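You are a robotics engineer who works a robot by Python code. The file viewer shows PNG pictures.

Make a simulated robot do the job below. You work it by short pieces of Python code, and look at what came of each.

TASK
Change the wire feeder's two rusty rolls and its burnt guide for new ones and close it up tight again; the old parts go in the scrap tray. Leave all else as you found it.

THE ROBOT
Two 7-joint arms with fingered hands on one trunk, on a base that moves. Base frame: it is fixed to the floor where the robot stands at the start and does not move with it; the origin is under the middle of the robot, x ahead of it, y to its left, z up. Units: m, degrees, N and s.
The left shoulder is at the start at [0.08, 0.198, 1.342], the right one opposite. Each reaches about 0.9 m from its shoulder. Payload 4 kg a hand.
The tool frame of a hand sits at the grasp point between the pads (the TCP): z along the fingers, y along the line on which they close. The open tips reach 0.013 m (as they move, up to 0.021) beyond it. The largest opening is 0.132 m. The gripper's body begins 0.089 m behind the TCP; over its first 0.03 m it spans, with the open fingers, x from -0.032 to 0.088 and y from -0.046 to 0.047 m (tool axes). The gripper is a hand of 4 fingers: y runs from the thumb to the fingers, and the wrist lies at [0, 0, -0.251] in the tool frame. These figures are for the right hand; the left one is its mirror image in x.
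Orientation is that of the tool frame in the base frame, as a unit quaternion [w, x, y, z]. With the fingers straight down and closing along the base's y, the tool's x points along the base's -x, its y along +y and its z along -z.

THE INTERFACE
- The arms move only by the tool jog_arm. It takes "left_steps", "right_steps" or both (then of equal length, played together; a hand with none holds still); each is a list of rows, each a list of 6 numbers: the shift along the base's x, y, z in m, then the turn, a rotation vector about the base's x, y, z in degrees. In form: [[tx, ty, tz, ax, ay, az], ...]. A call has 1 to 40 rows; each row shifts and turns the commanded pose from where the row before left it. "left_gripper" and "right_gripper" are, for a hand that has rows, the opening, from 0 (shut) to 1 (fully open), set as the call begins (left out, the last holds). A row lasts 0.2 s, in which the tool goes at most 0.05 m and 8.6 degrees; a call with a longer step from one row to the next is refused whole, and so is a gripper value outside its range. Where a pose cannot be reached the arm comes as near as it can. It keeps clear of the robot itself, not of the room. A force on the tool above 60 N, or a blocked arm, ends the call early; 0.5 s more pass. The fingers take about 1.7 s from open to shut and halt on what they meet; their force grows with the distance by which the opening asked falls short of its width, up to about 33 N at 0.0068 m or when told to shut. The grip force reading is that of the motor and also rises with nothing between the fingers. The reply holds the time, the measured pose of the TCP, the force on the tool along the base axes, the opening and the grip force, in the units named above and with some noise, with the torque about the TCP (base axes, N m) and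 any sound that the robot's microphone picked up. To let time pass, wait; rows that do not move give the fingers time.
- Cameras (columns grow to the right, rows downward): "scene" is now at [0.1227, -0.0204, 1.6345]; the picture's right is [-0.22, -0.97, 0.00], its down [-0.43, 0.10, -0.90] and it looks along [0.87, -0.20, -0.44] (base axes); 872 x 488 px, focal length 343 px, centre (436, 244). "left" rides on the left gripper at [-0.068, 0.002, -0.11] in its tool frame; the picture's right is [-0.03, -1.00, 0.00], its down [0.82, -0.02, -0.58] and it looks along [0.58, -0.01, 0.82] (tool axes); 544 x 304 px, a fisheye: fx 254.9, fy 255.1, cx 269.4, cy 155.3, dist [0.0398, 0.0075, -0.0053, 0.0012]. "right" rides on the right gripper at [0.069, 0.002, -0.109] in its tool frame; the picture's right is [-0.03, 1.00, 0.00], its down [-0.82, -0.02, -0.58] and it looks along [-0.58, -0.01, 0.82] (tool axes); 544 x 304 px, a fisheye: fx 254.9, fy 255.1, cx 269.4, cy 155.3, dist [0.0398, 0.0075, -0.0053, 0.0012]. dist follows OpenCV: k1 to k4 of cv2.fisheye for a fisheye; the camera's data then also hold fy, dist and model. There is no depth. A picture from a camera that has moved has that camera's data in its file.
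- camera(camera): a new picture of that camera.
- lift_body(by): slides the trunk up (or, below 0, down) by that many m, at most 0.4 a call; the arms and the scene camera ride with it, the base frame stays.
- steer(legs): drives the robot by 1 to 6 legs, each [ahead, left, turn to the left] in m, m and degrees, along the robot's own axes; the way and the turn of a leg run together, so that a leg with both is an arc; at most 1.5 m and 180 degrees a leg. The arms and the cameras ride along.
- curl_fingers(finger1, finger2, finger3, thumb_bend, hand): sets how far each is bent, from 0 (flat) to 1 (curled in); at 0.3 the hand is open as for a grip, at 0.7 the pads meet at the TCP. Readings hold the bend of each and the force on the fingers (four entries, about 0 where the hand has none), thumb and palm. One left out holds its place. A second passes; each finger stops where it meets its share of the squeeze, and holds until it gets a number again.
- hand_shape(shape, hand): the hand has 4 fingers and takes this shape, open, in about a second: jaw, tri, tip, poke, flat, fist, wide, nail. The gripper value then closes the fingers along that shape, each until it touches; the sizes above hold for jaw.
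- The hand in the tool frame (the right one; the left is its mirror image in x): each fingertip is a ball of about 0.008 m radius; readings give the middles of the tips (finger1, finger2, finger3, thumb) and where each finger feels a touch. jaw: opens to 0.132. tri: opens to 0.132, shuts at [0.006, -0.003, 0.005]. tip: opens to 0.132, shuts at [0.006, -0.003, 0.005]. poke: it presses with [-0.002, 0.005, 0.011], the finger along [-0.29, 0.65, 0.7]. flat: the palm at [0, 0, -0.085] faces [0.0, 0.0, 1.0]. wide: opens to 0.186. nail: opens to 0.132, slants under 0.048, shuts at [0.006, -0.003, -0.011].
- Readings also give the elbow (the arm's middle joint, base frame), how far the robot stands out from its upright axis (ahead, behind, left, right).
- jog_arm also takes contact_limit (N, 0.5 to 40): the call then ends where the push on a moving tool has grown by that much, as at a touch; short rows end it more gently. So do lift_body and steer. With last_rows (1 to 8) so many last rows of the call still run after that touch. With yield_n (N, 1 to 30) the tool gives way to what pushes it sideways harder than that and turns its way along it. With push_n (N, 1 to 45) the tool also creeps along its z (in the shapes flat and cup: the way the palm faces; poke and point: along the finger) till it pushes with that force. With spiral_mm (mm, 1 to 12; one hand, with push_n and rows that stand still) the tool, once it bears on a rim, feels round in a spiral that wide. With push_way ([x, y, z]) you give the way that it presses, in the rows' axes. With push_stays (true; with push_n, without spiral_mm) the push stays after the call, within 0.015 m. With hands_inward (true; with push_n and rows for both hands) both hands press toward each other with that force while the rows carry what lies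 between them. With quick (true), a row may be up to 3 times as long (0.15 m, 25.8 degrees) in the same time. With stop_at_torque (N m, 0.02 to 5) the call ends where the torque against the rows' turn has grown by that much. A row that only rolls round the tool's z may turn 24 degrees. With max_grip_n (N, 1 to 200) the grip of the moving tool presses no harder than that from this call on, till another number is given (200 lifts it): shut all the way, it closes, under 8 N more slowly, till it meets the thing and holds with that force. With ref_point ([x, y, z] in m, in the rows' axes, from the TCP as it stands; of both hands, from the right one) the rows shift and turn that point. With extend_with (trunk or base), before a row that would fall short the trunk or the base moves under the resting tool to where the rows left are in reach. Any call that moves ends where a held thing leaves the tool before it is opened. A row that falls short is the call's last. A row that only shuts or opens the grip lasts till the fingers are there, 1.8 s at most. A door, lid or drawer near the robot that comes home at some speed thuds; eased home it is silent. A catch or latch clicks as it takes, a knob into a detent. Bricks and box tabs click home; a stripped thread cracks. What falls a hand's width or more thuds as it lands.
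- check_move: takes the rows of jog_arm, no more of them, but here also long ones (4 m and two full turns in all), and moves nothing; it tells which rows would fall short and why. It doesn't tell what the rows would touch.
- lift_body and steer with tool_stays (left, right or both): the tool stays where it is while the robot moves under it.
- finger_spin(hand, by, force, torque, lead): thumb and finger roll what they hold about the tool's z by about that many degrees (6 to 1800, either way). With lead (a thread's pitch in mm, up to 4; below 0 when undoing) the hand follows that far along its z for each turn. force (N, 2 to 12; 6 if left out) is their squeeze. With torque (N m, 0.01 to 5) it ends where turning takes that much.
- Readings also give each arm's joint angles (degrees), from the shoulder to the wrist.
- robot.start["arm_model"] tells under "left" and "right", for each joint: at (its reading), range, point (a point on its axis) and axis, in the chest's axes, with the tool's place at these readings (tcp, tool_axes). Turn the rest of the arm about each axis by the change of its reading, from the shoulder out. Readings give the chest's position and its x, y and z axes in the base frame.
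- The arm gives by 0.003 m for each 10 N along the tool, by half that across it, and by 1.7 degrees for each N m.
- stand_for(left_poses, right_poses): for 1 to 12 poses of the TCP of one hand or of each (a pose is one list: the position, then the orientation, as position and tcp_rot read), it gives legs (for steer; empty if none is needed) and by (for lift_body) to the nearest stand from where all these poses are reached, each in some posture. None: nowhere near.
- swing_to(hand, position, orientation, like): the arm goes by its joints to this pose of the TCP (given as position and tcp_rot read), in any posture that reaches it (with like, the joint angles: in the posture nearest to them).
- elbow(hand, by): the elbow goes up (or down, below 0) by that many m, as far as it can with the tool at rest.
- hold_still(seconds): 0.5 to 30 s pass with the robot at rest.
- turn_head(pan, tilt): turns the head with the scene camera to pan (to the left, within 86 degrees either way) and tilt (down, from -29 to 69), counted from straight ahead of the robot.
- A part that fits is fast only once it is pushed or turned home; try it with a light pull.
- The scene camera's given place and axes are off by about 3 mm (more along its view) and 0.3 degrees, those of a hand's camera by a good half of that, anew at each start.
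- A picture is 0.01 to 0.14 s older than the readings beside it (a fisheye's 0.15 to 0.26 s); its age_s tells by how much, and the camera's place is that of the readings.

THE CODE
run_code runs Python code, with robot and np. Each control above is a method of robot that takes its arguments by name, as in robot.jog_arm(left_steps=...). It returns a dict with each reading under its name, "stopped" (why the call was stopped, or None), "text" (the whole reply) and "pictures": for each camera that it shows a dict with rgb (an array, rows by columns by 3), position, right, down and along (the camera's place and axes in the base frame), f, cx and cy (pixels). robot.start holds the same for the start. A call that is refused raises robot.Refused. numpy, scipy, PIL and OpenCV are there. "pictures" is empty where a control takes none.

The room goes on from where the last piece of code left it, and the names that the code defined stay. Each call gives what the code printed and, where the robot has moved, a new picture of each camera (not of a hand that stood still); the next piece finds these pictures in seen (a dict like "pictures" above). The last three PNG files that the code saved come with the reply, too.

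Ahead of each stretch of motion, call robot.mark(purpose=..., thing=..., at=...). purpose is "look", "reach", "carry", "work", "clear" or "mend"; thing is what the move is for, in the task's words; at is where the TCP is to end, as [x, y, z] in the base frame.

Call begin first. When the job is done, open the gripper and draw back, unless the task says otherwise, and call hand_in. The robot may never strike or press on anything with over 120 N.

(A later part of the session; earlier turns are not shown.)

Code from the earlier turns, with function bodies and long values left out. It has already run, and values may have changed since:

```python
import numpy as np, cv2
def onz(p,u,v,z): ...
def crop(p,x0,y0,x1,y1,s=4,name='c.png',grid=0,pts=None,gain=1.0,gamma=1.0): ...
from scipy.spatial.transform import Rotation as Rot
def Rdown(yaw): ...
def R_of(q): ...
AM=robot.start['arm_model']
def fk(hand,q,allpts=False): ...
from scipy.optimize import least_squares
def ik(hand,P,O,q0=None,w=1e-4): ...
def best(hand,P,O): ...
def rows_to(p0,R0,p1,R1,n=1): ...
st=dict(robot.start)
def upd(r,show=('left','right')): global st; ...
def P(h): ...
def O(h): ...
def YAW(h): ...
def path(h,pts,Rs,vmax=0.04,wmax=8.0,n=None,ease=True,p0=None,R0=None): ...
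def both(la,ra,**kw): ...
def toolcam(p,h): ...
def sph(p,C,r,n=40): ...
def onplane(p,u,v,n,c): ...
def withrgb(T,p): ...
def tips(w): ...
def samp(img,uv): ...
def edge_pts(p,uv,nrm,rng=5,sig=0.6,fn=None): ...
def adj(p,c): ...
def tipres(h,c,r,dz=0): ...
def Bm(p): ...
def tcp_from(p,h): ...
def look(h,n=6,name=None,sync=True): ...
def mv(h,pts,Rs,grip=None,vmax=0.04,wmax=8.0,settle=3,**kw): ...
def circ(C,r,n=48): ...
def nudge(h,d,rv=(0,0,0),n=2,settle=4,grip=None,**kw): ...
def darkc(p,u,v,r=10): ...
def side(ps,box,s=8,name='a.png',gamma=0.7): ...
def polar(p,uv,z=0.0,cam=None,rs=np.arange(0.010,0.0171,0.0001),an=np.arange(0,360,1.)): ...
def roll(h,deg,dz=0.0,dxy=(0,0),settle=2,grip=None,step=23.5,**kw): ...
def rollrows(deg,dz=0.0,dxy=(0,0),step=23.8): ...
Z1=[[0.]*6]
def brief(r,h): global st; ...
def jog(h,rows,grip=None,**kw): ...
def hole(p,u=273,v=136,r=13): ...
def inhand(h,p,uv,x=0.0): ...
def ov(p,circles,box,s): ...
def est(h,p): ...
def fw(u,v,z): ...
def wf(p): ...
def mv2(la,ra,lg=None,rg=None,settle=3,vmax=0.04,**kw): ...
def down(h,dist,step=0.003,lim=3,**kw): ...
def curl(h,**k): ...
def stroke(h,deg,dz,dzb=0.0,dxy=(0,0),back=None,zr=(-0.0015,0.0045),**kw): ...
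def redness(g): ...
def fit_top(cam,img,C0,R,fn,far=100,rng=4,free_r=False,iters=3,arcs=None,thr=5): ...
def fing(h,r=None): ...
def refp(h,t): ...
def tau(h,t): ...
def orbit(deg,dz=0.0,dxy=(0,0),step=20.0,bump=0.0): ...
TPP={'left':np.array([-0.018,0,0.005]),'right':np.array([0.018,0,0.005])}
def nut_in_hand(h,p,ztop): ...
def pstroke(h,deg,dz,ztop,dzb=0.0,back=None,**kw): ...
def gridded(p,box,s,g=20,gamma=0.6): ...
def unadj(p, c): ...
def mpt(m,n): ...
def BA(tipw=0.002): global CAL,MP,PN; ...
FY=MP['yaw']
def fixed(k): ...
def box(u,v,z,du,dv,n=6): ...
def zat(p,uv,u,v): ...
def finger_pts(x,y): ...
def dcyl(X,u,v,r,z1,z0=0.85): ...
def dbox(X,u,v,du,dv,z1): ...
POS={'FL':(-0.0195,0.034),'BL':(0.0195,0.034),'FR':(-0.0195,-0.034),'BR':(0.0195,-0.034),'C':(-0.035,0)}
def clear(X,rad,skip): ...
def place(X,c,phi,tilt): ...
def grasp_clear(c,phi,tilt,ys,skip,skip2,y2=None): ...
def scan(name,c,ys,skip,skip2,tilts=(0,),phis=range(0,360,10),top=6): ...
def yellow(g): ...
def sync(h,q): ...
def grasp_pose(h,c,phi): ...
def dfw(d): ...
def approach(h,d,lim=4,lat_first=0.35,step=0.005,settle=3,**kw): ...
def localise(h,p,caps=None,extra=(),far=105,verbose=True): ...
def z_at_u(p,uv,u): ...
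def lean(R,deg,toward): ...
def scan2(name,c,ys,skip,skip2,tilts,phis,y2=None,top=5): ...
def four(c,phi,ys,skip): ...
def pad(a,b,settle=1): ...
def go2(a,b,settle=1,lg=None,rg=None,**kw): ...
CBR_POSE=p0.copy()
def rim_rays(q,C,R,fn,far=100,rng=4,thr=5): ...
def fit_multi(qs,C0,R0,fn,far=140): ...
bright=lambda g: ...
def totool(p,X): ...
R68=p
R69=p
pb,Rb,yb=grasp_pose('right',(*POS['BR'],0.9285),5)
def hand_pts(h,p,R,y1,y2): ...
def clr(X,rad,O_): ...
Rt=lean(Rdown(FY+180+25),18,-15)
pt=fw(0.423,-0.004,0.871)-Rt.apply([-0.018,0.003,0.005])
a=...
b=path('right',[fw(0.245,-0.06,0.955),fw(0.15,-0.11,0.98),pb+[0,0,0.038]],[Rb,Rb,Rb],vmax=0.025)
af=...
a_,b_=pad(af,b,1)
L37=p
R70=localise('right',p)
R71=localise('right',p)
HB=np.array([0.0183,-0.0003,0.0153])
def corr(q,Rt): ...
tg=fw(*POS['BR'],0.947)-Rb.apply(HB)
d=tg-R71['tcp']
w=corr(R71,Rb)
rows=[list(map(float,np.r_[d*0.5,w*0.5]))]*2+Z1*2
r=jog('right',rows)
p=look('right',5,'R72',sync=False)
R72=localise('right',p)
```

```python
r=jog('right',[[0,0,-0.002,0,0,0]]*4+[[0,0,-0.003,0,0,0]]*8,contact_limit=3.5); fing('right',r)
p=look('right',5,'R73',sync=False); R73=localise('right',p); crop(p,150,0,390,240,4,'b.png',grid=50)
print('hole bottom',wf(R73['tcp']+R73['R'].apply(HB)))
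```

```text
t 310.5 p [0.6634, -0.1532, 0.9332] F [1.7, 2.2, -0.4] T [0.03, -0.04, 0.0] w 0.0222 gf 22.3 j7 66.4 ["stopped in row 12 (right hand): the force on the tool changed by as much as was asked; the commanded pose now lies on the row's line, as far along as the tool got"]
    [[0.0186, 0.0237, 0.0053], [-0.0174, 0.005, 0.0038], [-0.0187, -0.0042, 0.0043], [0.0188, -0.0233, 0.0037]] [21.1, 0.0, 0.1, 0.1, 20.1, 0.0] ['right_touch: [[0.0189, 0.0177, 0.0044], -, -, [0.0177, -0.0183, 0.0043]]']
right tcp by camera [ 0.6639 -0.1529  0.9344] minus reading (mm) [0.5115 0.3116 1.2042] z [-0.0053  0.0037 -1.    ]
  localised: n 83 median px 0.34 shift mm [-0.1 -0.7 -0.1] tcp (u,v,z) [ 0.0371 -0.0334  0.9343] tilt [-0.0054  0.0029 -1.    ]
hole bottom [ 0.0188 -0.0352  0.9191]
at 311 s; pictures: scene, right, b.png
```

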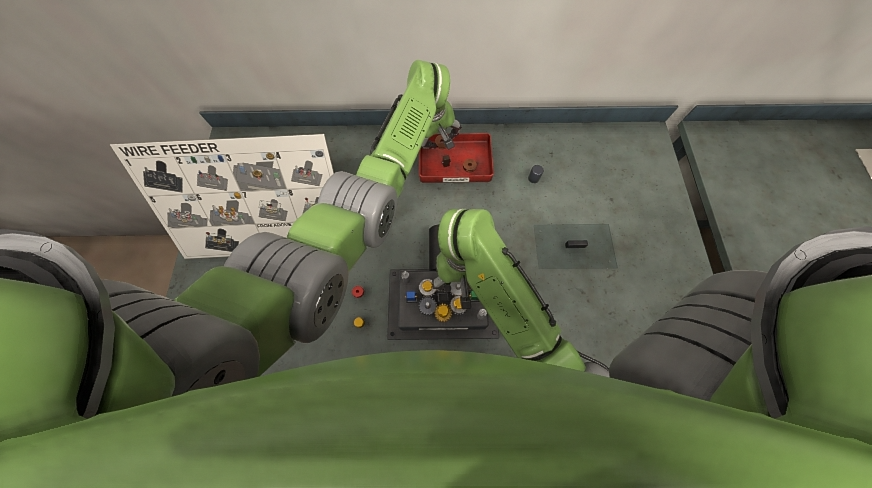

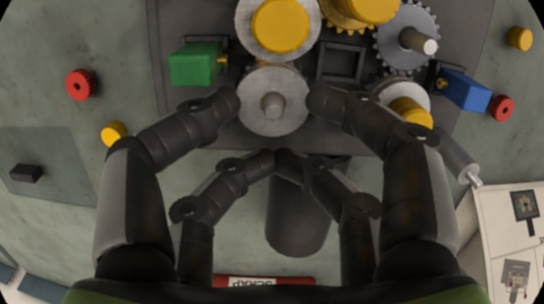

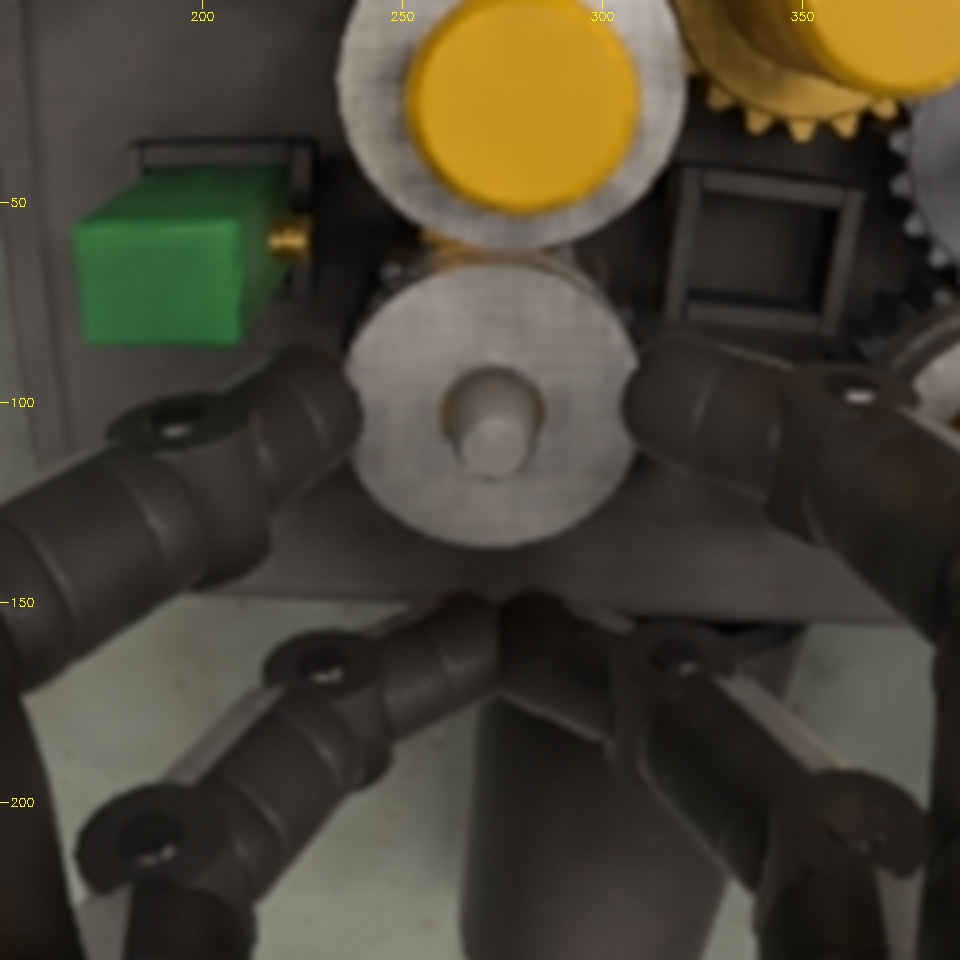

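```python
robot.mark(purpose='carry',thing='front left rusty roll',at=list(map(float,pt)))
d=pt-L37['tcp']; print(d)
n=10; a=[list(map(float,np.r_[d/n,0,0,0]))]*n+Z1
b=[list(map(float,np.r_[dfw([0.0006,0.0008,0]),0,0,0]))]+Z1*n
r=robot.jog_arm(left_steps=a,right_steps=b,right_gripper=0.34,contact_limit=3); brief(r,'left'); brief(r,'right'); fing('left',r); fing('right',r)
p=look('left',4,'L38',sync=False); L38=p; crop(p,100,0,440,240,3,'a.png',grid=50,gamma=0.7)
p=look('right',5,'R74',sync=False); R74=localise('right',p); crop(p,150,0,390,240,4,'b.png',grid=50)
```

```text
[ 0.0052  0.0008 -0.0488]
t 312.9 p [1.0463, -0.0388, 0.8935] F [0.7, 0.0, -1.4] T [0.01, -0.01, 0.0] w 0.0348 gf 2.3 j7 114.9 ["stopped in row 9 (left hand): the force on the tool changed by as much as was asked; the commanded pose now lies on the row's line, as far along as the tool got"]
t 312.9 p [0.664, -0.1521, 0.9358] F [-0.2, 0.2, -0.8] T [0.02, -0.02, 0.01] w 0.0452 gf 0.1 j7 66.3 ["stopped in row 9 (left hand): the force on the tool changed by as much as was asked; the commanded pose now lies on the row's line, as far along as the tool got"]
    [[-0.0182, 0.0214, 0.0052], [0.018, 0.0166, 0.0078], [0.0182, -0.016, 0.0084], [-0.0131, -0.0286, 0.0074]] [2.3, 0.0, 0.0, 0.0, 2.5, 0.1] ['left_touch: [[-0.0174, 0.014, 0.006], -, -, [-0.0138, -0.0224, 0.007]]']
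    [[0.0183, 0.0292, 0.0051], [-0.018, 0.0301, 0.0047], [-0.0185, -0.0309, 0.0051], [0.0182, -0.0305, 0.0055]] [0.0, 0.0, 0.1, 0.0, 0.0, 0.0] []
left tcp by camera [ 1.0469 -0.0388  0.8913] minus reading (mm) [ 0.5695  0.0272 -2.2052] z [ 0.3021 -0.0204 -0.9531]
right tcp by camera [ 0.6641 -0.152   0.9352] minus reading (mm) [ 0.0773  0.0827 -0.597 ] z [-0.0063  0.0019 -1.    ]
  localised: n 83 median px 0.32 shift mm [-0.7 -0.7 -0.1] tcp (u,v,z) [ 0.0368 -0.0324  0.9351] tilt [-0.0067  0.0012 -1.    ]
at 313 s; pictures: scene, right, left, a.png, b.png
```

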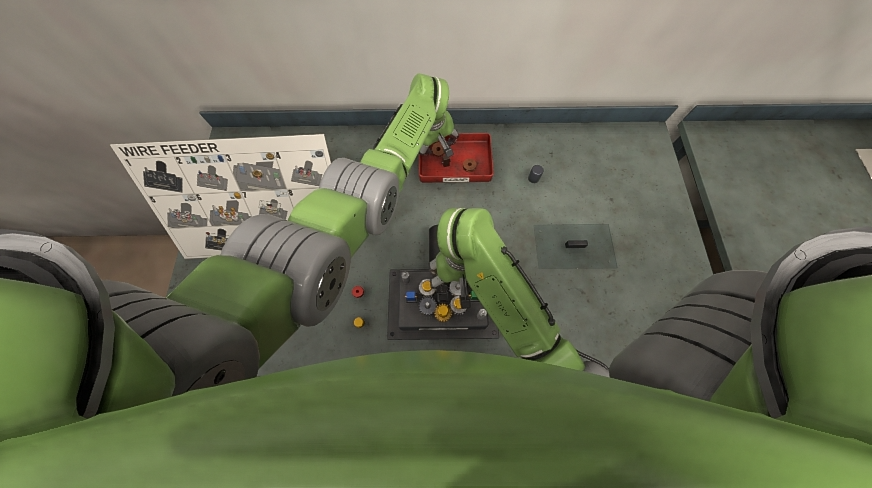

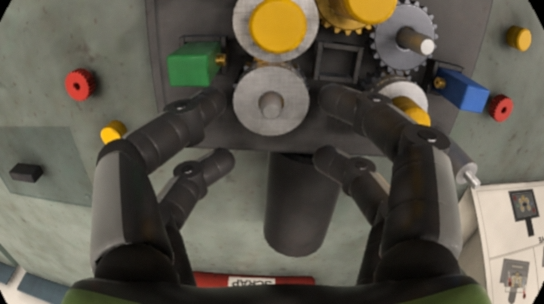

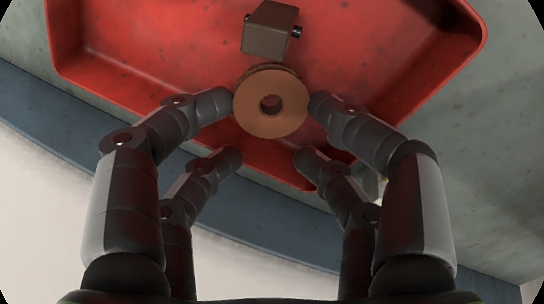

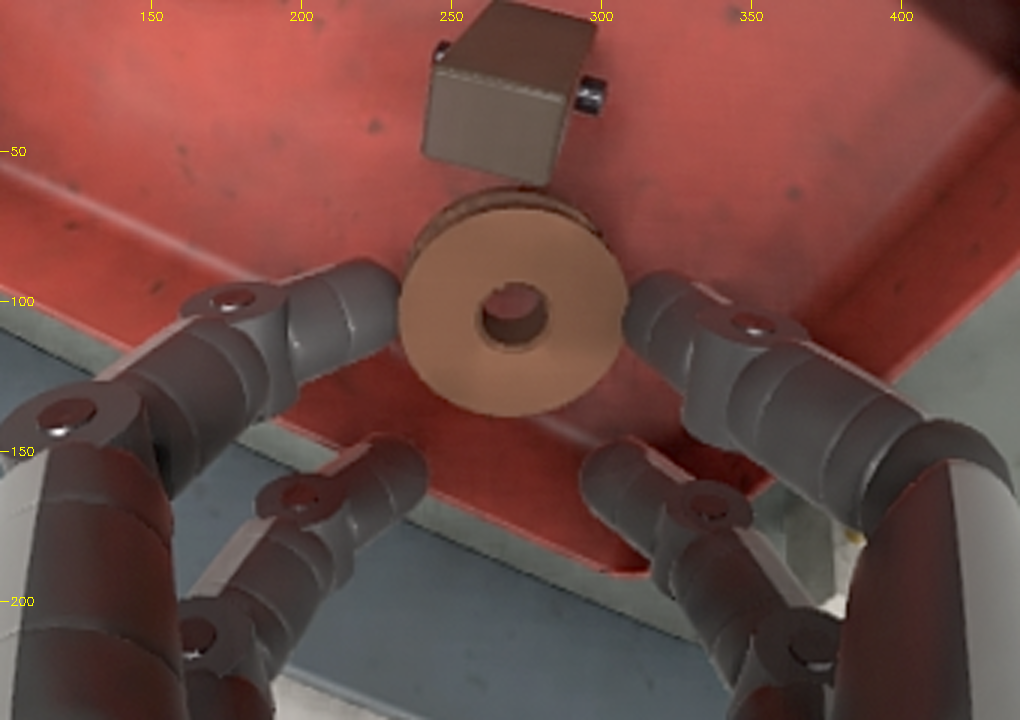

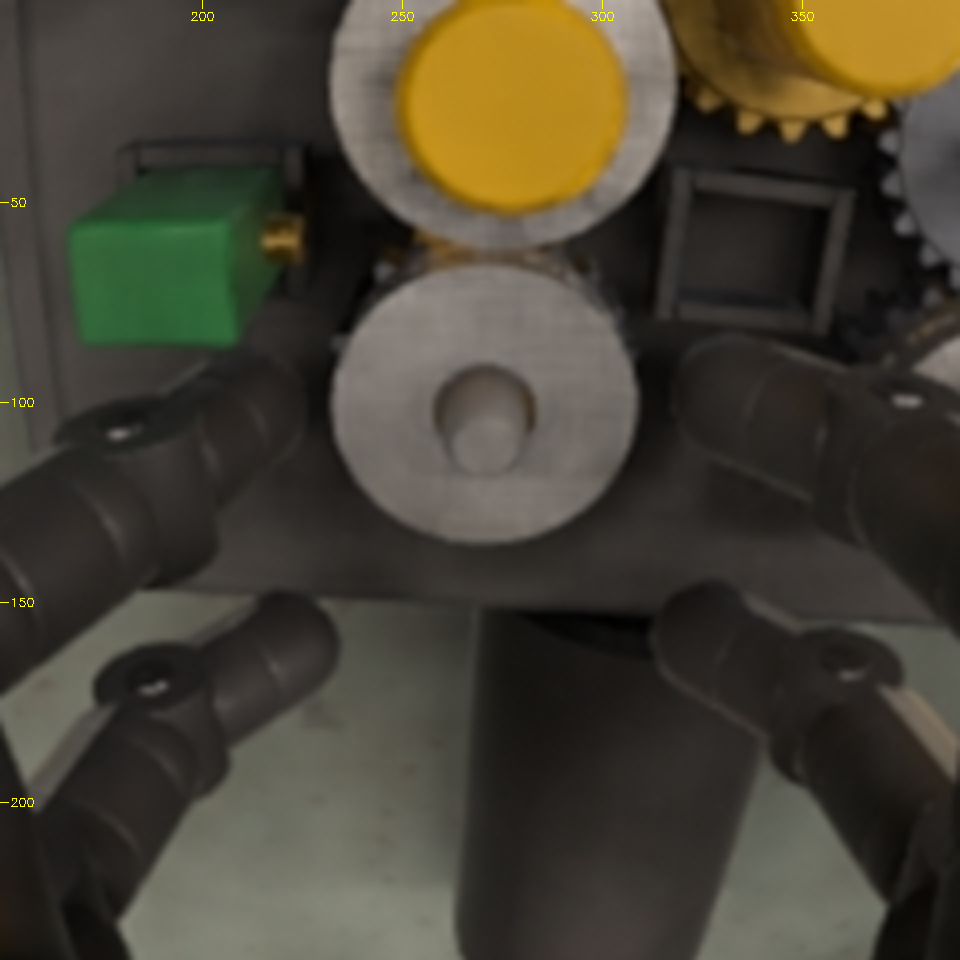

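```python
print(r['text'])
p=look('left',4,'L39',sync=False); L39=p
for q,uvs in ((L37,[(259,28.5),(290.5,36)]),(L38,[(240,50),(281,61.5)])): print([wf(onz(q,*uv,0.888)) for uv in uvs])
for x,y in ((-0.018,0),(0.018,0.016),(0.018,-0.016),(-0.013,-0.0286)): print(wf(p['tcp']+p['R'].apply([x,y,0.007])))
s=look('scene',3); crop(s,380,90,520,200,7,'b.png',grid=20); crop(p,100,0,440,240,3,'a.png',grid=50,gamma=0.7)
```

```text
time: 312.9
left_position: [1.0463, -0.0388, 0.8935]
left_tcp_rot: [0.058, 0.94, 0.304, 0.142]
left_ft_force: [0.7, 0.0, -1.4]
left_ft_torque: [0.01, -0.01, 0.0]
left_grip_width: 0.0348
left_finger_force: 2.3
left_shape: fingers
left_bend: [0.62, 0.64, 0.64, 0.62]
left_finger forces: [2.3, 0.0, 0.0, 0.0, 2.5, 0.1]
left_fingertips: [[-0.0182, 0.0214, 0.0052], [0.018, 0.0166, 0.0078], [0.0182, -0.016, 0.0084], [-0.0131, -0.0286, 0.0074]]
left_touch: [[-0.0174, 0.014, 0.006], -, -, [-0.0138, -0.0224, 0.007]]
left_joint angles: [-19.0, 45.8, 0.8, 32.8, 158.2, 72.7, 114.9]
left_elbow: [0.677, 0.0109, 1.2252]
right_position: [0.664, -0.1521, 0.9358]
right_tcp_rot: [-0.002, -0.139, 0.99, 0.003]
right_ft_force: [-0.2, 0.2, -0.8]
right_ft_torque: [0.02, -0.02, 0.01]
right_grip_width: 0.0452
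right_finger_force: 0.1
right_shape: tip
right_bend: [0.56, 0.57, 0.57, 0.56]
right_finger forces: [0.0, 0.0, 0.1, 0.0, 0.0, 0.0]
right_fingertips: [[0.0183, 0.0292, 0.0051], [-0.018, 0.0301, 0.0047], [-0.0185, -0.0309, 0.0051], [0.0182, -0.0305, 0.0055]]
right_joint angles: [-35.8, -31.4, 33.9, 106.5, 126.3, 140.1, 66.3]
right_elbow: [0.4555, -0.3685, 1.1227]
left joints allow a turn about the tool's z of: [290.0, -50.0]
right joints allow a turn about the tool's z of: [110.0, -250.0]
trunk travel left (down, up): [-0.842, -0.002]
robot x, y, heading: [0.3687, -0.1579, 10.4]
stands out: [0.727, 0.275, 0.284, 0.33]
chest position: [0.3738, -0.1567, 1.4318]
chest axes: [[0.9838, 0.1792, -0.003], [-0.1792, 0.9838, 0.0003], [0.003, 0.0002, 1.0]]
head pan, tilt: [0.0, 68.7]
stopped in row 9 (left hand): the force on the tool changed by as much as was asked; the commanded pose now lies on the row's line, as far along as the tool got
left tcp by camera [ 1.0469 -0.0388  0.8913] minus reading (mm) [ 0.5695  0.0272 -2.2052] z [ 0.3021 -0.0204 -0.9531]
[array([ 0.3984, -0.0227,  0.888 ]), array([ 0.3939, -0.0063,  0.888 ])]
[array([ 0.3982, -0.024 ,  0.888 ]), array([ 0.3944, -0.0074,  0.888 ])]
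[ 0.4213 -0.0016  0.8804]
[ 0.459  -0.0005  0.8919]
[0.4464 0.0283 0.8857]
[0.4144 0.0263 0.8761]
at 313 s; pictures: b.png, a.png
```

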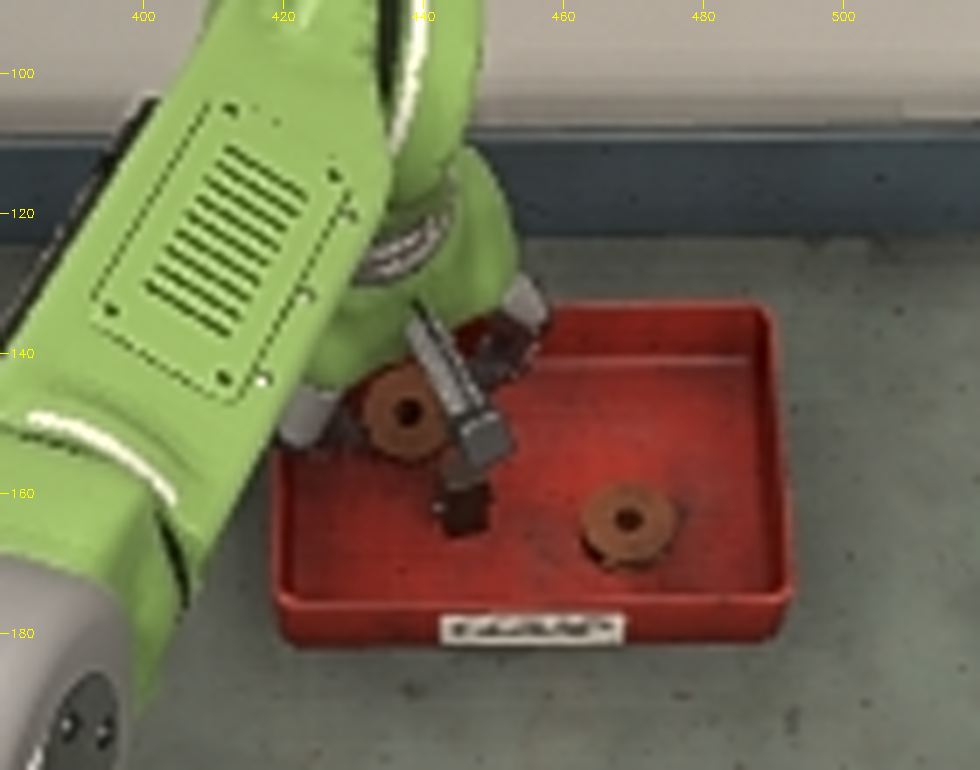

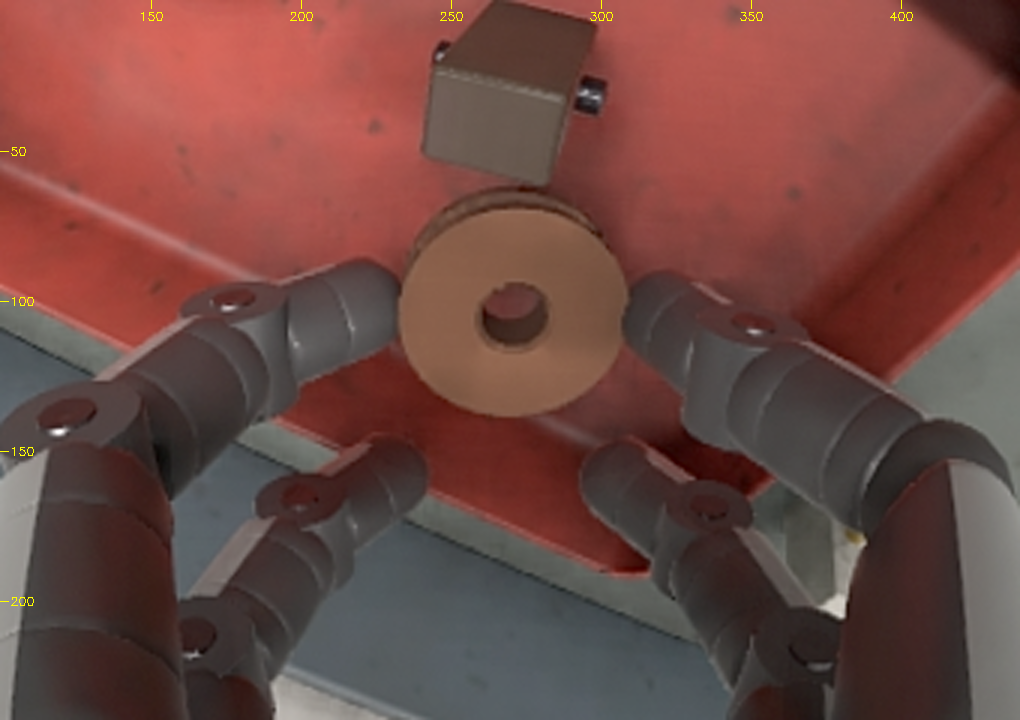

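```python
d=dfw([0,-0.002,-0.009])
r=jog('left',[list(map(float,np.r_[d/3,0,0,0]))]*3,contact_limit=4); fing('left',r)
robot.mark(purpose='clear',thing='front left rusty roll',at=list(map(float,P('left')+[0,0,0.06])))
r=curl('left',finger1=0.55,thumb_bend=0.56)
p=look('left',4,'L40',sync=False); L40=p; crop(p,100,0,440,240,3,'a.png',grid=50,gamma=0.7)
```

```text
t 314.0 p [1.0466, -0.0421, 0.8881] F [0.2, 0.0, -1.4] T [0.06, -0.03, -0.01] w 0.0336 gf 4.5 j7 116.2 []
    [[-0.0184, 0.0253, 0.0052], [0.018, 0.0166, 0.0078], [0.0175, -0.0112, 0.005], [-0.0169, -0.0224, 0.0047]] [4.8, 0.1, 0.0, 0.0, 4.9, 0.0] ['left_touch: [[-0.0179, 0.0193, 0.0047], -, -, [-0.018, -0.0164, 0.0049]]']
t 315.0 p [1.0468, -0.042, 0.8884] F [0.07, 0.03, 0.08] T [0.02, 0.0, 0.01] w 0.05 gf 0.1 j7 116.1 []
    [[-0.0187, 0.0333, 0.0047], [0.018, 0.0166, 0.0078], [0.0175, -0.0112, 0.005], [-0.0192, -0.0313, 0.0052]] [0.55, 0.64, 0.68, 0.56] [0.0, 0.0, 0.0, 0.0, 0.0, 0.0] []
left tcp by camera [ 1.0469 -0.0403  0.8875] minus reading (mm) [ 0.0609  1.696  -0.9364] z [ 0.3035 -0.02   -0.9526]
at 315 s; pictures: scene, left, a.png
```

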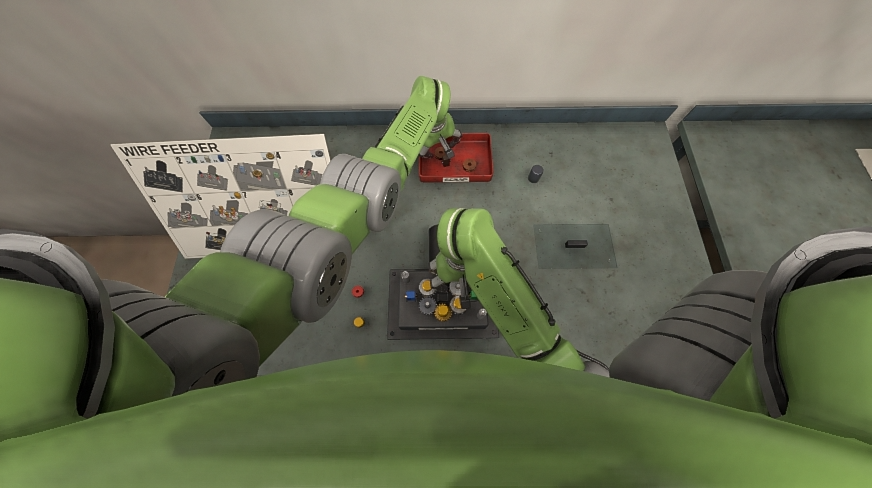

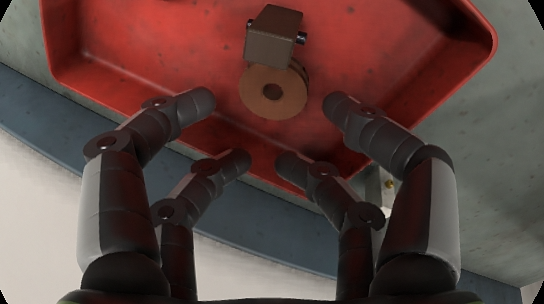

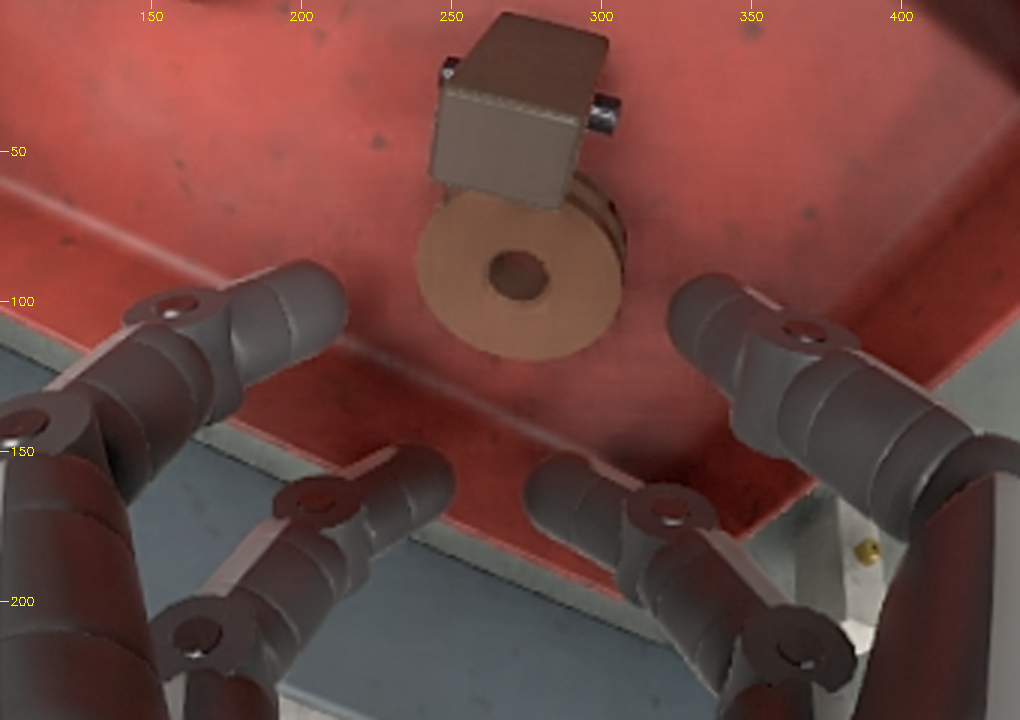

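```python
print(CBR_POSE)
s=look('scene',3); print(wf(onz(s,232,283,0.862)))
pB,RB,yB=grasp_pose('left',(0.0499,0.5074,0.8595),32)
Rcb=Rdown(16); pcb=fw(0.085,-0.18,0.860)-Rcb.apply(TPP['right'])
a=path('left',[P('left')+[-0.008,0,0.05],fw(0.22,0.085,0.985),fw(0.05,0.20,0.975),fw(0.045,0.40,0.945),pB+[0,0,0.04]],[O('left'),lean(Rdown(219),6,-15),RB,RB,RB],vmax=0.042)
b=path('right',[P('right')+[0,0,0.04],fw(0.075,-0.12,0.975),pcb+[0,0,0.04]],[Rb,Rcb,Rcb],vmax=0.022)
print(len(a),len(b)); a_,b_=pad(a,b,2); print(robot.check_move(left_steps=a_,right_steps=b_)['text'])
```

```text
[ 0.7574 -0.2834  0.8644]
[0.0513 0.5088 0.862 ]
22 13
every row is in reach
left fingertips at the last pose, as now bent (base frame): [[0.595, 0.356, 0.897], [0.611, 0.393, 0.894], [0.591, 0.413, 0.897], [0.55, 0.403, 0.897]]
right fingertips at the last pose, as now bent (base frame): [[0.73, -0.259, 0.902], [0.764, -0.249, 0.902], [0.781, -0.307, 0.902], [0.746, -0.318, 0.902]]
at 315 s; pictures: scene
```

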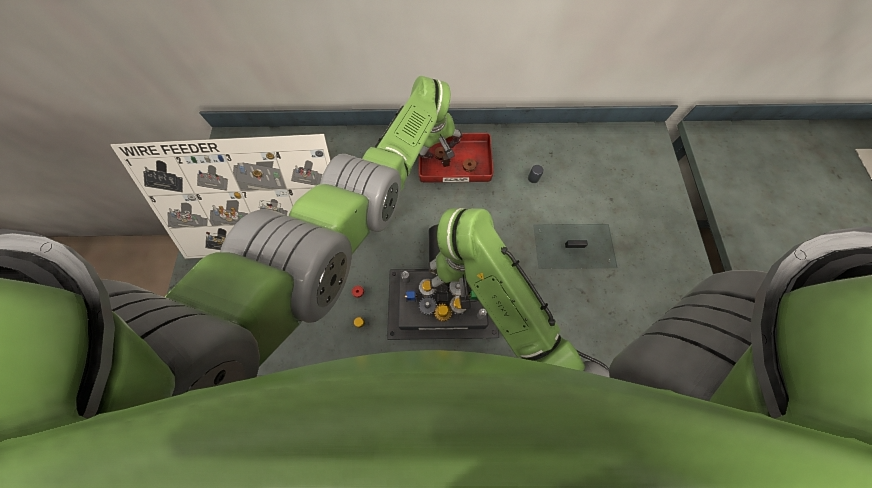

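```python
robot.mark(purpose='reach',thing='second new roll',at=list(map(float,pB)))
r=go2(a,b,settle=2)
p=look('left',4,'L41',sync=False); L41=p; crop(p,100,0,440,240,3,'a.png',grid=50)
p=look('right',4,'R75',sync=False); R75=p; crop(p,150,0,390,240,4,'b.png',grid=50)
```

```text
t 318.9 p [0.6145, 0.1209, 0.9686] F [0.2, -0.3, -0.2] T [0.04, -0.02, 0.0] w 0.0495 gf 0.1 j7 51.4 ['the left upper arm leant on something, up to 40 N', 'stops so far: 1', 'stopped in row 16 (right hand): the arm was blocked; the commanded pose is now the measured one']
t 318.9 p [0.7537, -0.2818, 0.9089] F [-0.7, -0.7, 0.0] T [0.01, 0.0, 0.0] w 0.0452 gf 0.0 j7 37.5 ['the left upper arm leant on something, up to 40 N', 'stops so far: 1', 'stopped in row 16 (right hand): the arm was blocked; the commanded pose is now the measured one']
left tcp by camera [0.6137 0.1206 0.9667] minus reading (mm) [-0.7816 -0.2501 -1.926 ] z [ 0.0138 -0.0129 -0.9998]
right tcp by camera [ 0.7546 -0.2828  0.9079] minus reading (mm) [ 0.9397 -1.0162 -0.9708] z [-0.0029 -0.0041 -1.    ]
at 319 s; pictures: scene, right, left, a.png, b.png
```

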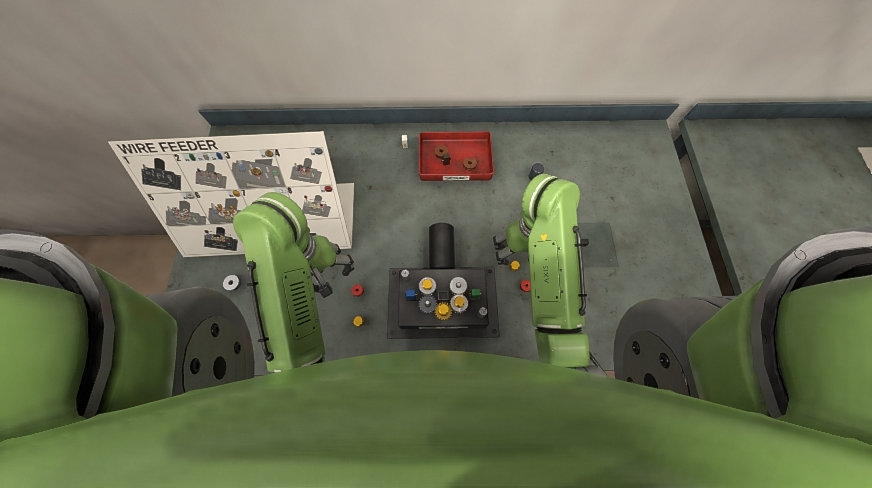

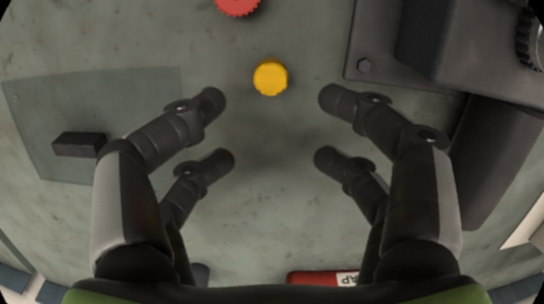

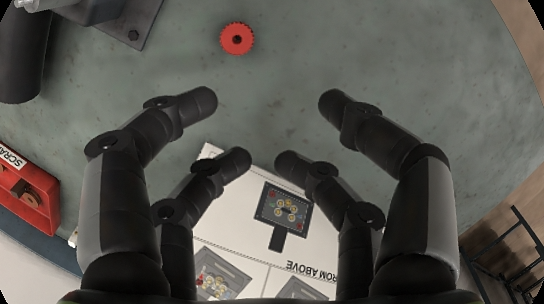

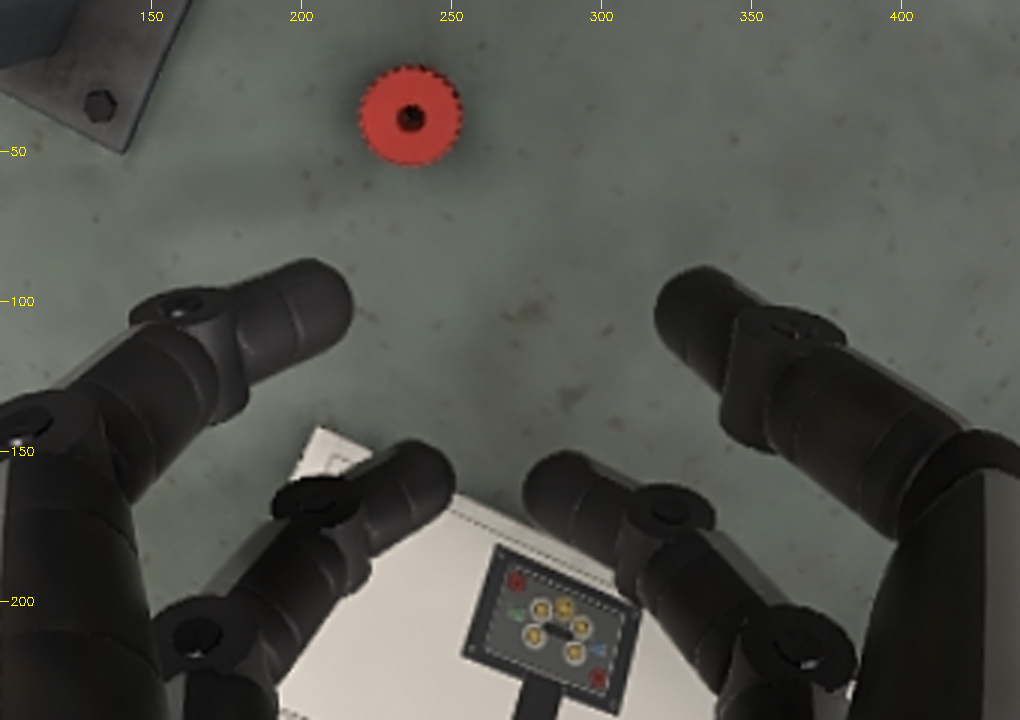

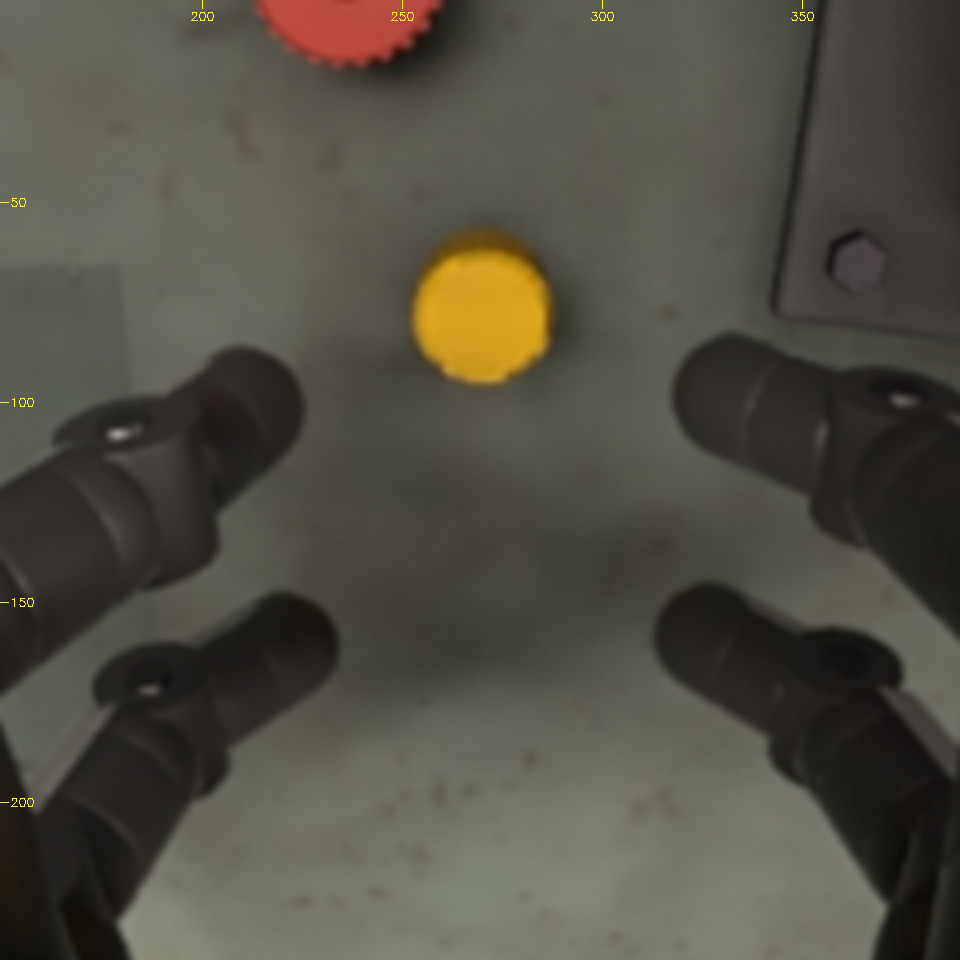

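```python
print(r['text'])
print(wf(np.array(st['left_elbow'])),wf(np.array(st['right_elbow'])),wf(np.array(st['chest position'])))
print(robot.start['arm_model']['left'])
```

```text
time: 318.9
left_position: [0.6145, 0.1209, 0.9686]
left_tcp_rot: [0.009, 0.931, 0.366, 0.004]
left_ft_force: [0.2, -0.3, -0.2]
left_ft_torque: [0.04, -0.02, 0.0]
left_grip_width: 0.0495
left_finger_force: 0.1
left_shape: fingers
left_bend: [0.55, 0.64, 0.68, 0.56]
left_finger forces: [0.0, 0.0, 0.1, 0.0, 0.0, 0.0]
left_fingertips: [[-0.0187, 0.0333, 0.0047], [0.018, 0.0166, 0.0078], [0.0175, -0.0112, 0.005], [-0.0181, -0.0315, 0.0041]]
left_joint angles: [10.1, -40.9, 37.6, 117.2, 119.6, 149.6, 51.4]
left_elbow: [0.3351, 0.0223, 1.1307]
right_position: [0.7537, -0.2818, 0.9089]
right_tcp_rot: [-0.001, -0.139, 0.99, 0.001]
right_ft_force: [-0.7, -0.7, 0.0]
right_ft_torque: [0.01, 0.0, 0.0]
right_grip_width: 0.0452
right_finger_force: 0.0
right_shape: tip
right_bend: [0.56, 0.57, 0.57, 0.56]
right_finger forces: [0.0, 0.0, 0.0, 0.0, 0.0, 0.1]
right_fingertips: [[0.0183, 0.0292, 0.0051], [-0.018, 0.0301, 0.0047], [-0.0185, -0.0309, 0.0051], [0.0182, -0.0305, 0.0055]]
right_joint angles: [-1.3, -31.1, 38.6, 96.8, 131.8, 131.8, 37.5]
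right_elbow: [0.4548, -0.3437, 1.1166]
left joints allow a turn about the tool's z of: [0.0, -130.0]
right joints allow a turn about the tool's z of: [140.0, -220.0]
the left upper arm leant on something, up to 40 N
trunk travel left (down, up): [-0.835, 0.005]
robot x, y, heading: [0.3686, -0.1579, 10.4]
stands out: [0.417, 0.275, 0.291, 0.275]
chest position: [0.3716, -0.1579, 1.4253]
chest axes: [[0.9838, 0.1792, -0.0006], [-0.1792, 0.9838, 0.0], [0.0006, 0.0001, 1.0]]
head pan, tilt: [0.0, 68.7]
stops so far: 1
stopped in row 16 (right hand): the arm was blocked; the commanded pose is now the measured one
[-0.2523  0.2017  1.1307] [-0.2042 -0.1803  1.1166] [-0.2507  0.0179  1.4253]
{'at': [3.21, 4.46, 46.27, 67.19, 106.48, 163.16, -166.72], 'range': [[-107.0, 107.0], [-66.0, 124.0], [-26.0, 95.0], [2.0, 147.0], [-164.0, 164.0], [-164.0, 164.0], [-172.0, 172.0]], 'point': [[0.0772, 0.1975, 0.1003], [0.0774, 0.1975, 0.0003], [0.0908, 0.1982, -0.1671], [0.2435, 0.2068, -0.2452], [0.3465, 0.2125, -0.2311], [0.5293, 0.2228, -0.1336], [0.5295, 0.2228, -0.2036]], 'axis': [[-0.0019, 0.0, 1.0], [0.056, -0.9984, 0.0001], [0.056, -0.9984, 0.0001], [0.056, -0.9984, 0.0001], [-0.8812, -0.0494, -0.4701], [-0.8442, 0.1988, 0.4977], [-0.0029, -0.0001, 1.0]], 'slides': [False, False, False, False, False, False, False], 'tcp': [0.53, 0.2228, -0.3849], 'tool_axes': [[-1.0, -0.0001, -0.0029], [-0.0001, 1.0, 0.0001], [0.0029, 0.0001, -1.0]]}
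at 319 s; pictures: none, as the robot has not moved
```

```python
def chest():
    return np.array(st['chest position']),np.array(st['chest axes']).T
def family(h,p,R,j2s=range(-50,41,10)):
    c,A=chest(); Pc=A.T@(p-c); Oc=A.T@R.as_matrix(); m=AM[h]; lo,hi=np.array(m['range']).T; out=[]
    for j2 in j2s:
        q0=np.array(st[h+'_joint angles'],float); idx=[0,2,3,4,5,6]
        def f(x):
            q=q0.copy(); q[1]=j2; q[idx]=x; pp,o=fk(h,q); return np.r_[pp-Pc,0.2*Rot.from_matrix(o@Oc.T).as_rotvec()]
        s=least_squares(f,np.clip(q0[idx],lo[idx]+1,hi[idx]-1),bounds=(lo[idx]+0.5,hi[idx]-0.5),x_scale=50)
        if np.linalg.norm(s.fun)<1e-3:
            q=q0.copy(); q[1]=j2; q[idx]=s.x; pts=fk(h,q,True)[2]; out.append((q,pts[2],pts[3]))
    return out
np.set_printoptions(linewidth=200)
for nm,p_ in [('now',P('left')),('a',fw(0.075,0.27,0.93)),('b',fw(0.075,0.33,0.915)),('c',fw(0.07,0.42,0.905)),('goal',pB+[0,0,0.04]),('down',pB)]:
    print(nm)
    for q,e1,e2 in family('left',p_,RB): print('  ',np.round(q),np.round(e1,3),np.round(e2,3))
# card corners
s=look('scene',3); crop(s,90,110,380,300,4,'b.png',grid=20)
```

```text
now
   [  9. -50.  52. 107. 125. 141.  59.] [-0.049  0.177 -0.108] [-0.007  0.184 -0.274]
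   [  9. -40.  37. 117. 117. 152.  50.] [-0.029  0.181 -0.129] [-0.     0.185 -0.298]
   [  9. -30.  22. 126. 106. 163.  40.] [-0.005  0.184 -0.145] [ 0.006  0.186 -0.317]
a
   [ 13. -50.  63.  87. 136. 125.  66.] [-0.048  0.168 -0.108] [ 0.025  0.185 -0.263]
   [ 13. -40.  47.  98. 131. 134.  60.] [-0.027  0.173 -0.129] [ 0.028  0.186 -0.291]
   [ 13. -30.  30. 110. 125. 142.  54.] [-0.004  0.178 -0.145] [ 0.032  0.187 -0.313]
   [ 13. -20.  13. 120. 120. 148.  49.] [ 0.022  0.184 -0.158] [ 0.036  0.187 -0.329]
   [ 13. -10.  -6. 130. 117. 152.  46.] [ 0.049  0.191 -0.165] [ 0.038  0.188 -0.336]
b
   [ 26. -50.  71.  75. 141. 117.  57.] [-0.038  0.142 -0.108] [ 0.046  0.182 -0.252]
   [ 26. -40.  53.  88. 135. 127.  52.] [-0.02   0.151 -0.129] [ 0.047  0.182 -0.284]
   [ 26. -30.  36. 100. 130. 135.  47.] [ 0.002  0.161 -0.145] [ 0.049  0.184 -0.309]
   [ 26. -20.  18. 112. 125. 141.  42.] [ 0.026  0.173 -0.158] [ 0.053  0.185 -0.327]
   [ 26. -10.  -1. 122. 122. 145.  39.] [ 0.052  0.185 -0.165] [ 0.055  0.186 -0.337]
   [ 26.   0. -21. 132. 122. 145.  39.] [ 0.078  0.197 -0.168] [ 0.055  0.186 -0.337]
c
   [ 41. -40.  71.  63. 142. 115.  43.] [-0.004  0.127 -0.129] [ 0.085  0.204 -0.254]
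   [ 41. -30.  51.  79. 136. 125.  38.] [ 0.014  0.142 -0.145] [ 0.085  0.204 -0.289]
   [ 41. -20.  32.  93. 131. 133.  32.] [ 0.034  0.16  -0.158] [ 0.087  0.206 -0.314]
   [ 41. -10.  13. 105. 127. 139.  28.] [ 0.056  0.178 -0.165] [ 0.09   0.208 -0.331]
   [ 41.   0.  -6. 116. 125. 142.  26.] [ 0.078  0.198 -0.168] [ 0.091  0.209 -0.338]
goal
   [ 53. -20.  59.  57. 140. 118.  30.] [ 0.043  0.152 -0.158] [ 0.124  0.258 -0.265]
   [ 53. -10.  36.  76. 134. 128.  24.] [ 0.06   0.174 -0.165] [ 0.125  0.259 -0.299]
   [ 53.   0.  16.  90. 130. 135.  20.] [ 0.078  0.198 -0.168] [ 0.127  0.261 -0.319]
   [ 53.  10.  -4. 102. 128. 138.  18.] [ 0.095  0.221 -0.165] [ 0.128  0.263 -0.328]
   [ 53.  20. -24. 112. 128. 138.  18.] [ 0.113  0.243 -0.157] [ 0.128  0.263 -0.327]
down
   [ 53. -20.  61.  46. 146. 106.  36.] [ 0.043  0.152 -0.158] [ 0.127  0.261 -0.26 ]
   [ 53. -10.  36.  69. 141. 117.  31.] [ 0.06   0.174 -0.165] [ 0.124  0.258 -0.3  ]
   [ 53.   0.  14.  85. 137. 123.  27.] [ 0.078  0.198 -0.168] [ 0.124  0.258 -0.321]
   [ 53.  10.  -6.  96. 136. 125.  26.] [ 0.095  0.221 -0.165] [ 0.125  0.259 -0.33 ]
   [ 53.  20. -25. 106. 136. 125.  26.] [ 0.113  0.243 -0.157] [ 0.125  0.259 -0.328]
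at 319 s; pictures: b.png
```

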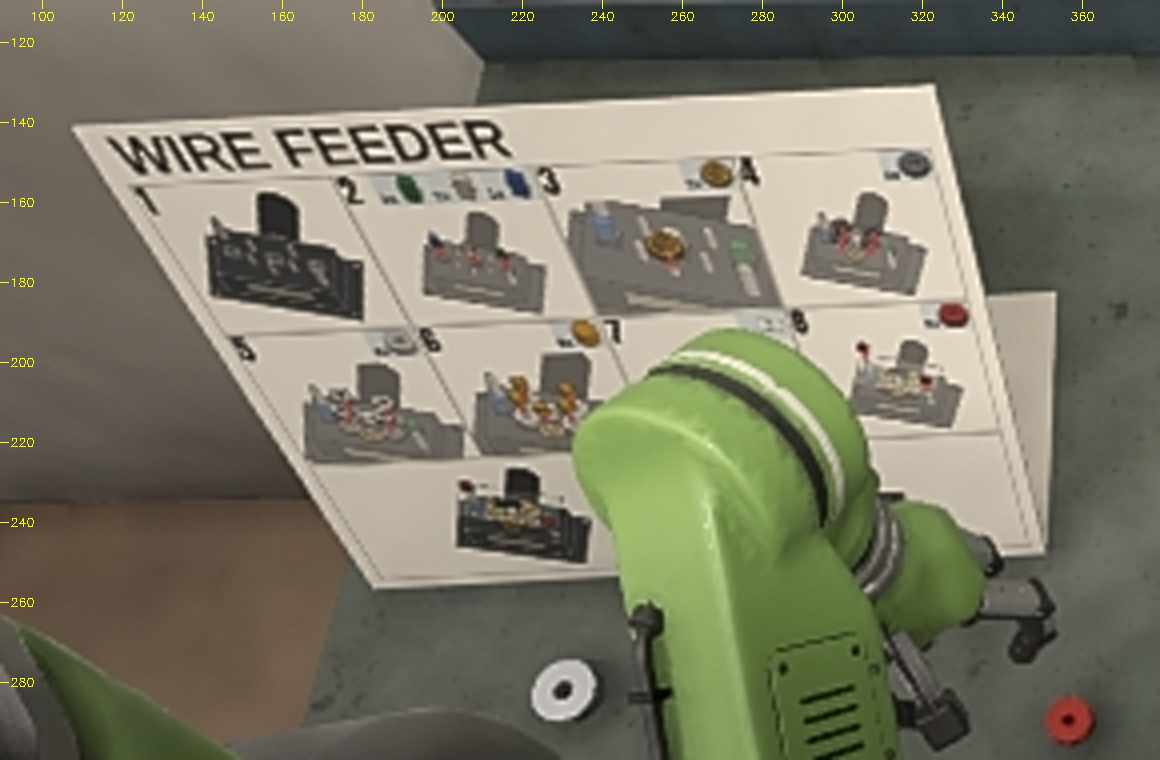

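```python
ev=dfw([0,1,0]); eu=dfw([1,0,0])
b0=onz(s,350.5,248,0.85); b1=onz(s,183,256.5,0.85); print(wf(b0),wf(b1))
dcard=(b1-b0)/np.linalg.norm(b1-b0)
t0=onplane(s,323,131,dcard,b0@dcard); t1=onplane(s,108,141,dcard,b1@dcard); print(wf(t0),wf(t1))
for p_ in [fw(0.08,0.26,0.925),fw(0.08,0.33,0.915),fw(0.075,0.42,0.908),pB+[0,0,0.04]]:
    X,rad=hand_pts('left',p_,RB,(0.033,-0.033),(0.033,-0.033))
    ncard=np.cross(t0-b0,dcard); ncard/=np.linalg.norm(ncard)
    dist=np.array([(fw(*x)-b0)@ncard for x in X]); print(wf(p_),abs(dist).min()-0.009)
```

```text
[0.1392 0.2299 0.85  ] [0.1216 0.6496 0.85  ]
[0.293  0.2363 1.1077] [0.2728 0.6559 1.1095]
[0.08  0.26  0.925] 0.049136832796238504
[0.08  0.33  0.915] 0.04149443568850563
[0.075 0.42  0.908] 0.038961028064262326
[0.0652 0.5169 0.9045] 0.042120671542344654
at 319 s; pictures: none, as the robot has not moved
```

```python
robot.mark(purpose='mend',thing='left elbow, on the way to the second new roll',at=list(map(float,fw(0.09,0.255,0.925))))
r=mv('left',[fw(0.09,0.255,0.925)],RB,vmax=0.015,settle=1); print(st['left_joint angles'],st['left_elbow'])
if not r['stopped']:
    r=robot.elbow(hand='left',by=-0.06); upd(r,('left',)); print(st['left_joint angles'],st['left_elbow'])
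```

```text
t 321.3 stopped: None
  >> left joints allow a turn about the tool's z of: [130.0, -120.0]
  >> stops so far: 1
  left p [0.6619, 0.1388, 0.9248] yaw -137.1 z [ 0.001  0.003 -1.   ] F [0.4, -0.5, 0.4] T [-0.02, 0.0, 0.02] w 0.0495 gf 0.1 [0.0, 0.1, 0.0, 0.0, 0.1, 0.1]
[9.0, -27.4, 28.7, 107.9, 125.7, 140.2, 59.3] [0.3794, 0.037, 1.1096]
t 322.4 stopped: None
  >> left hand out of reach, approached as far as the arm can: row 1
  >> stops so far: 1
  left p [0.6619, 0.1389, 0.9252] yaw -137.1 z [ 0.001  0.003 -1.   ] F [0.1, -0.2, 0.0] T [0.04, -0.01, 0.0] w 0.0495 gf 0.1 [0.0, 0.0, 0.1, 0.0, 0.0, 0.0]
[9.1, -24.9, 25.0, 111.5, 122.0, 145.1, 55.5] [0.3798, 0.0407, 1.0957]
at 322 s; pictures: scene, left
```

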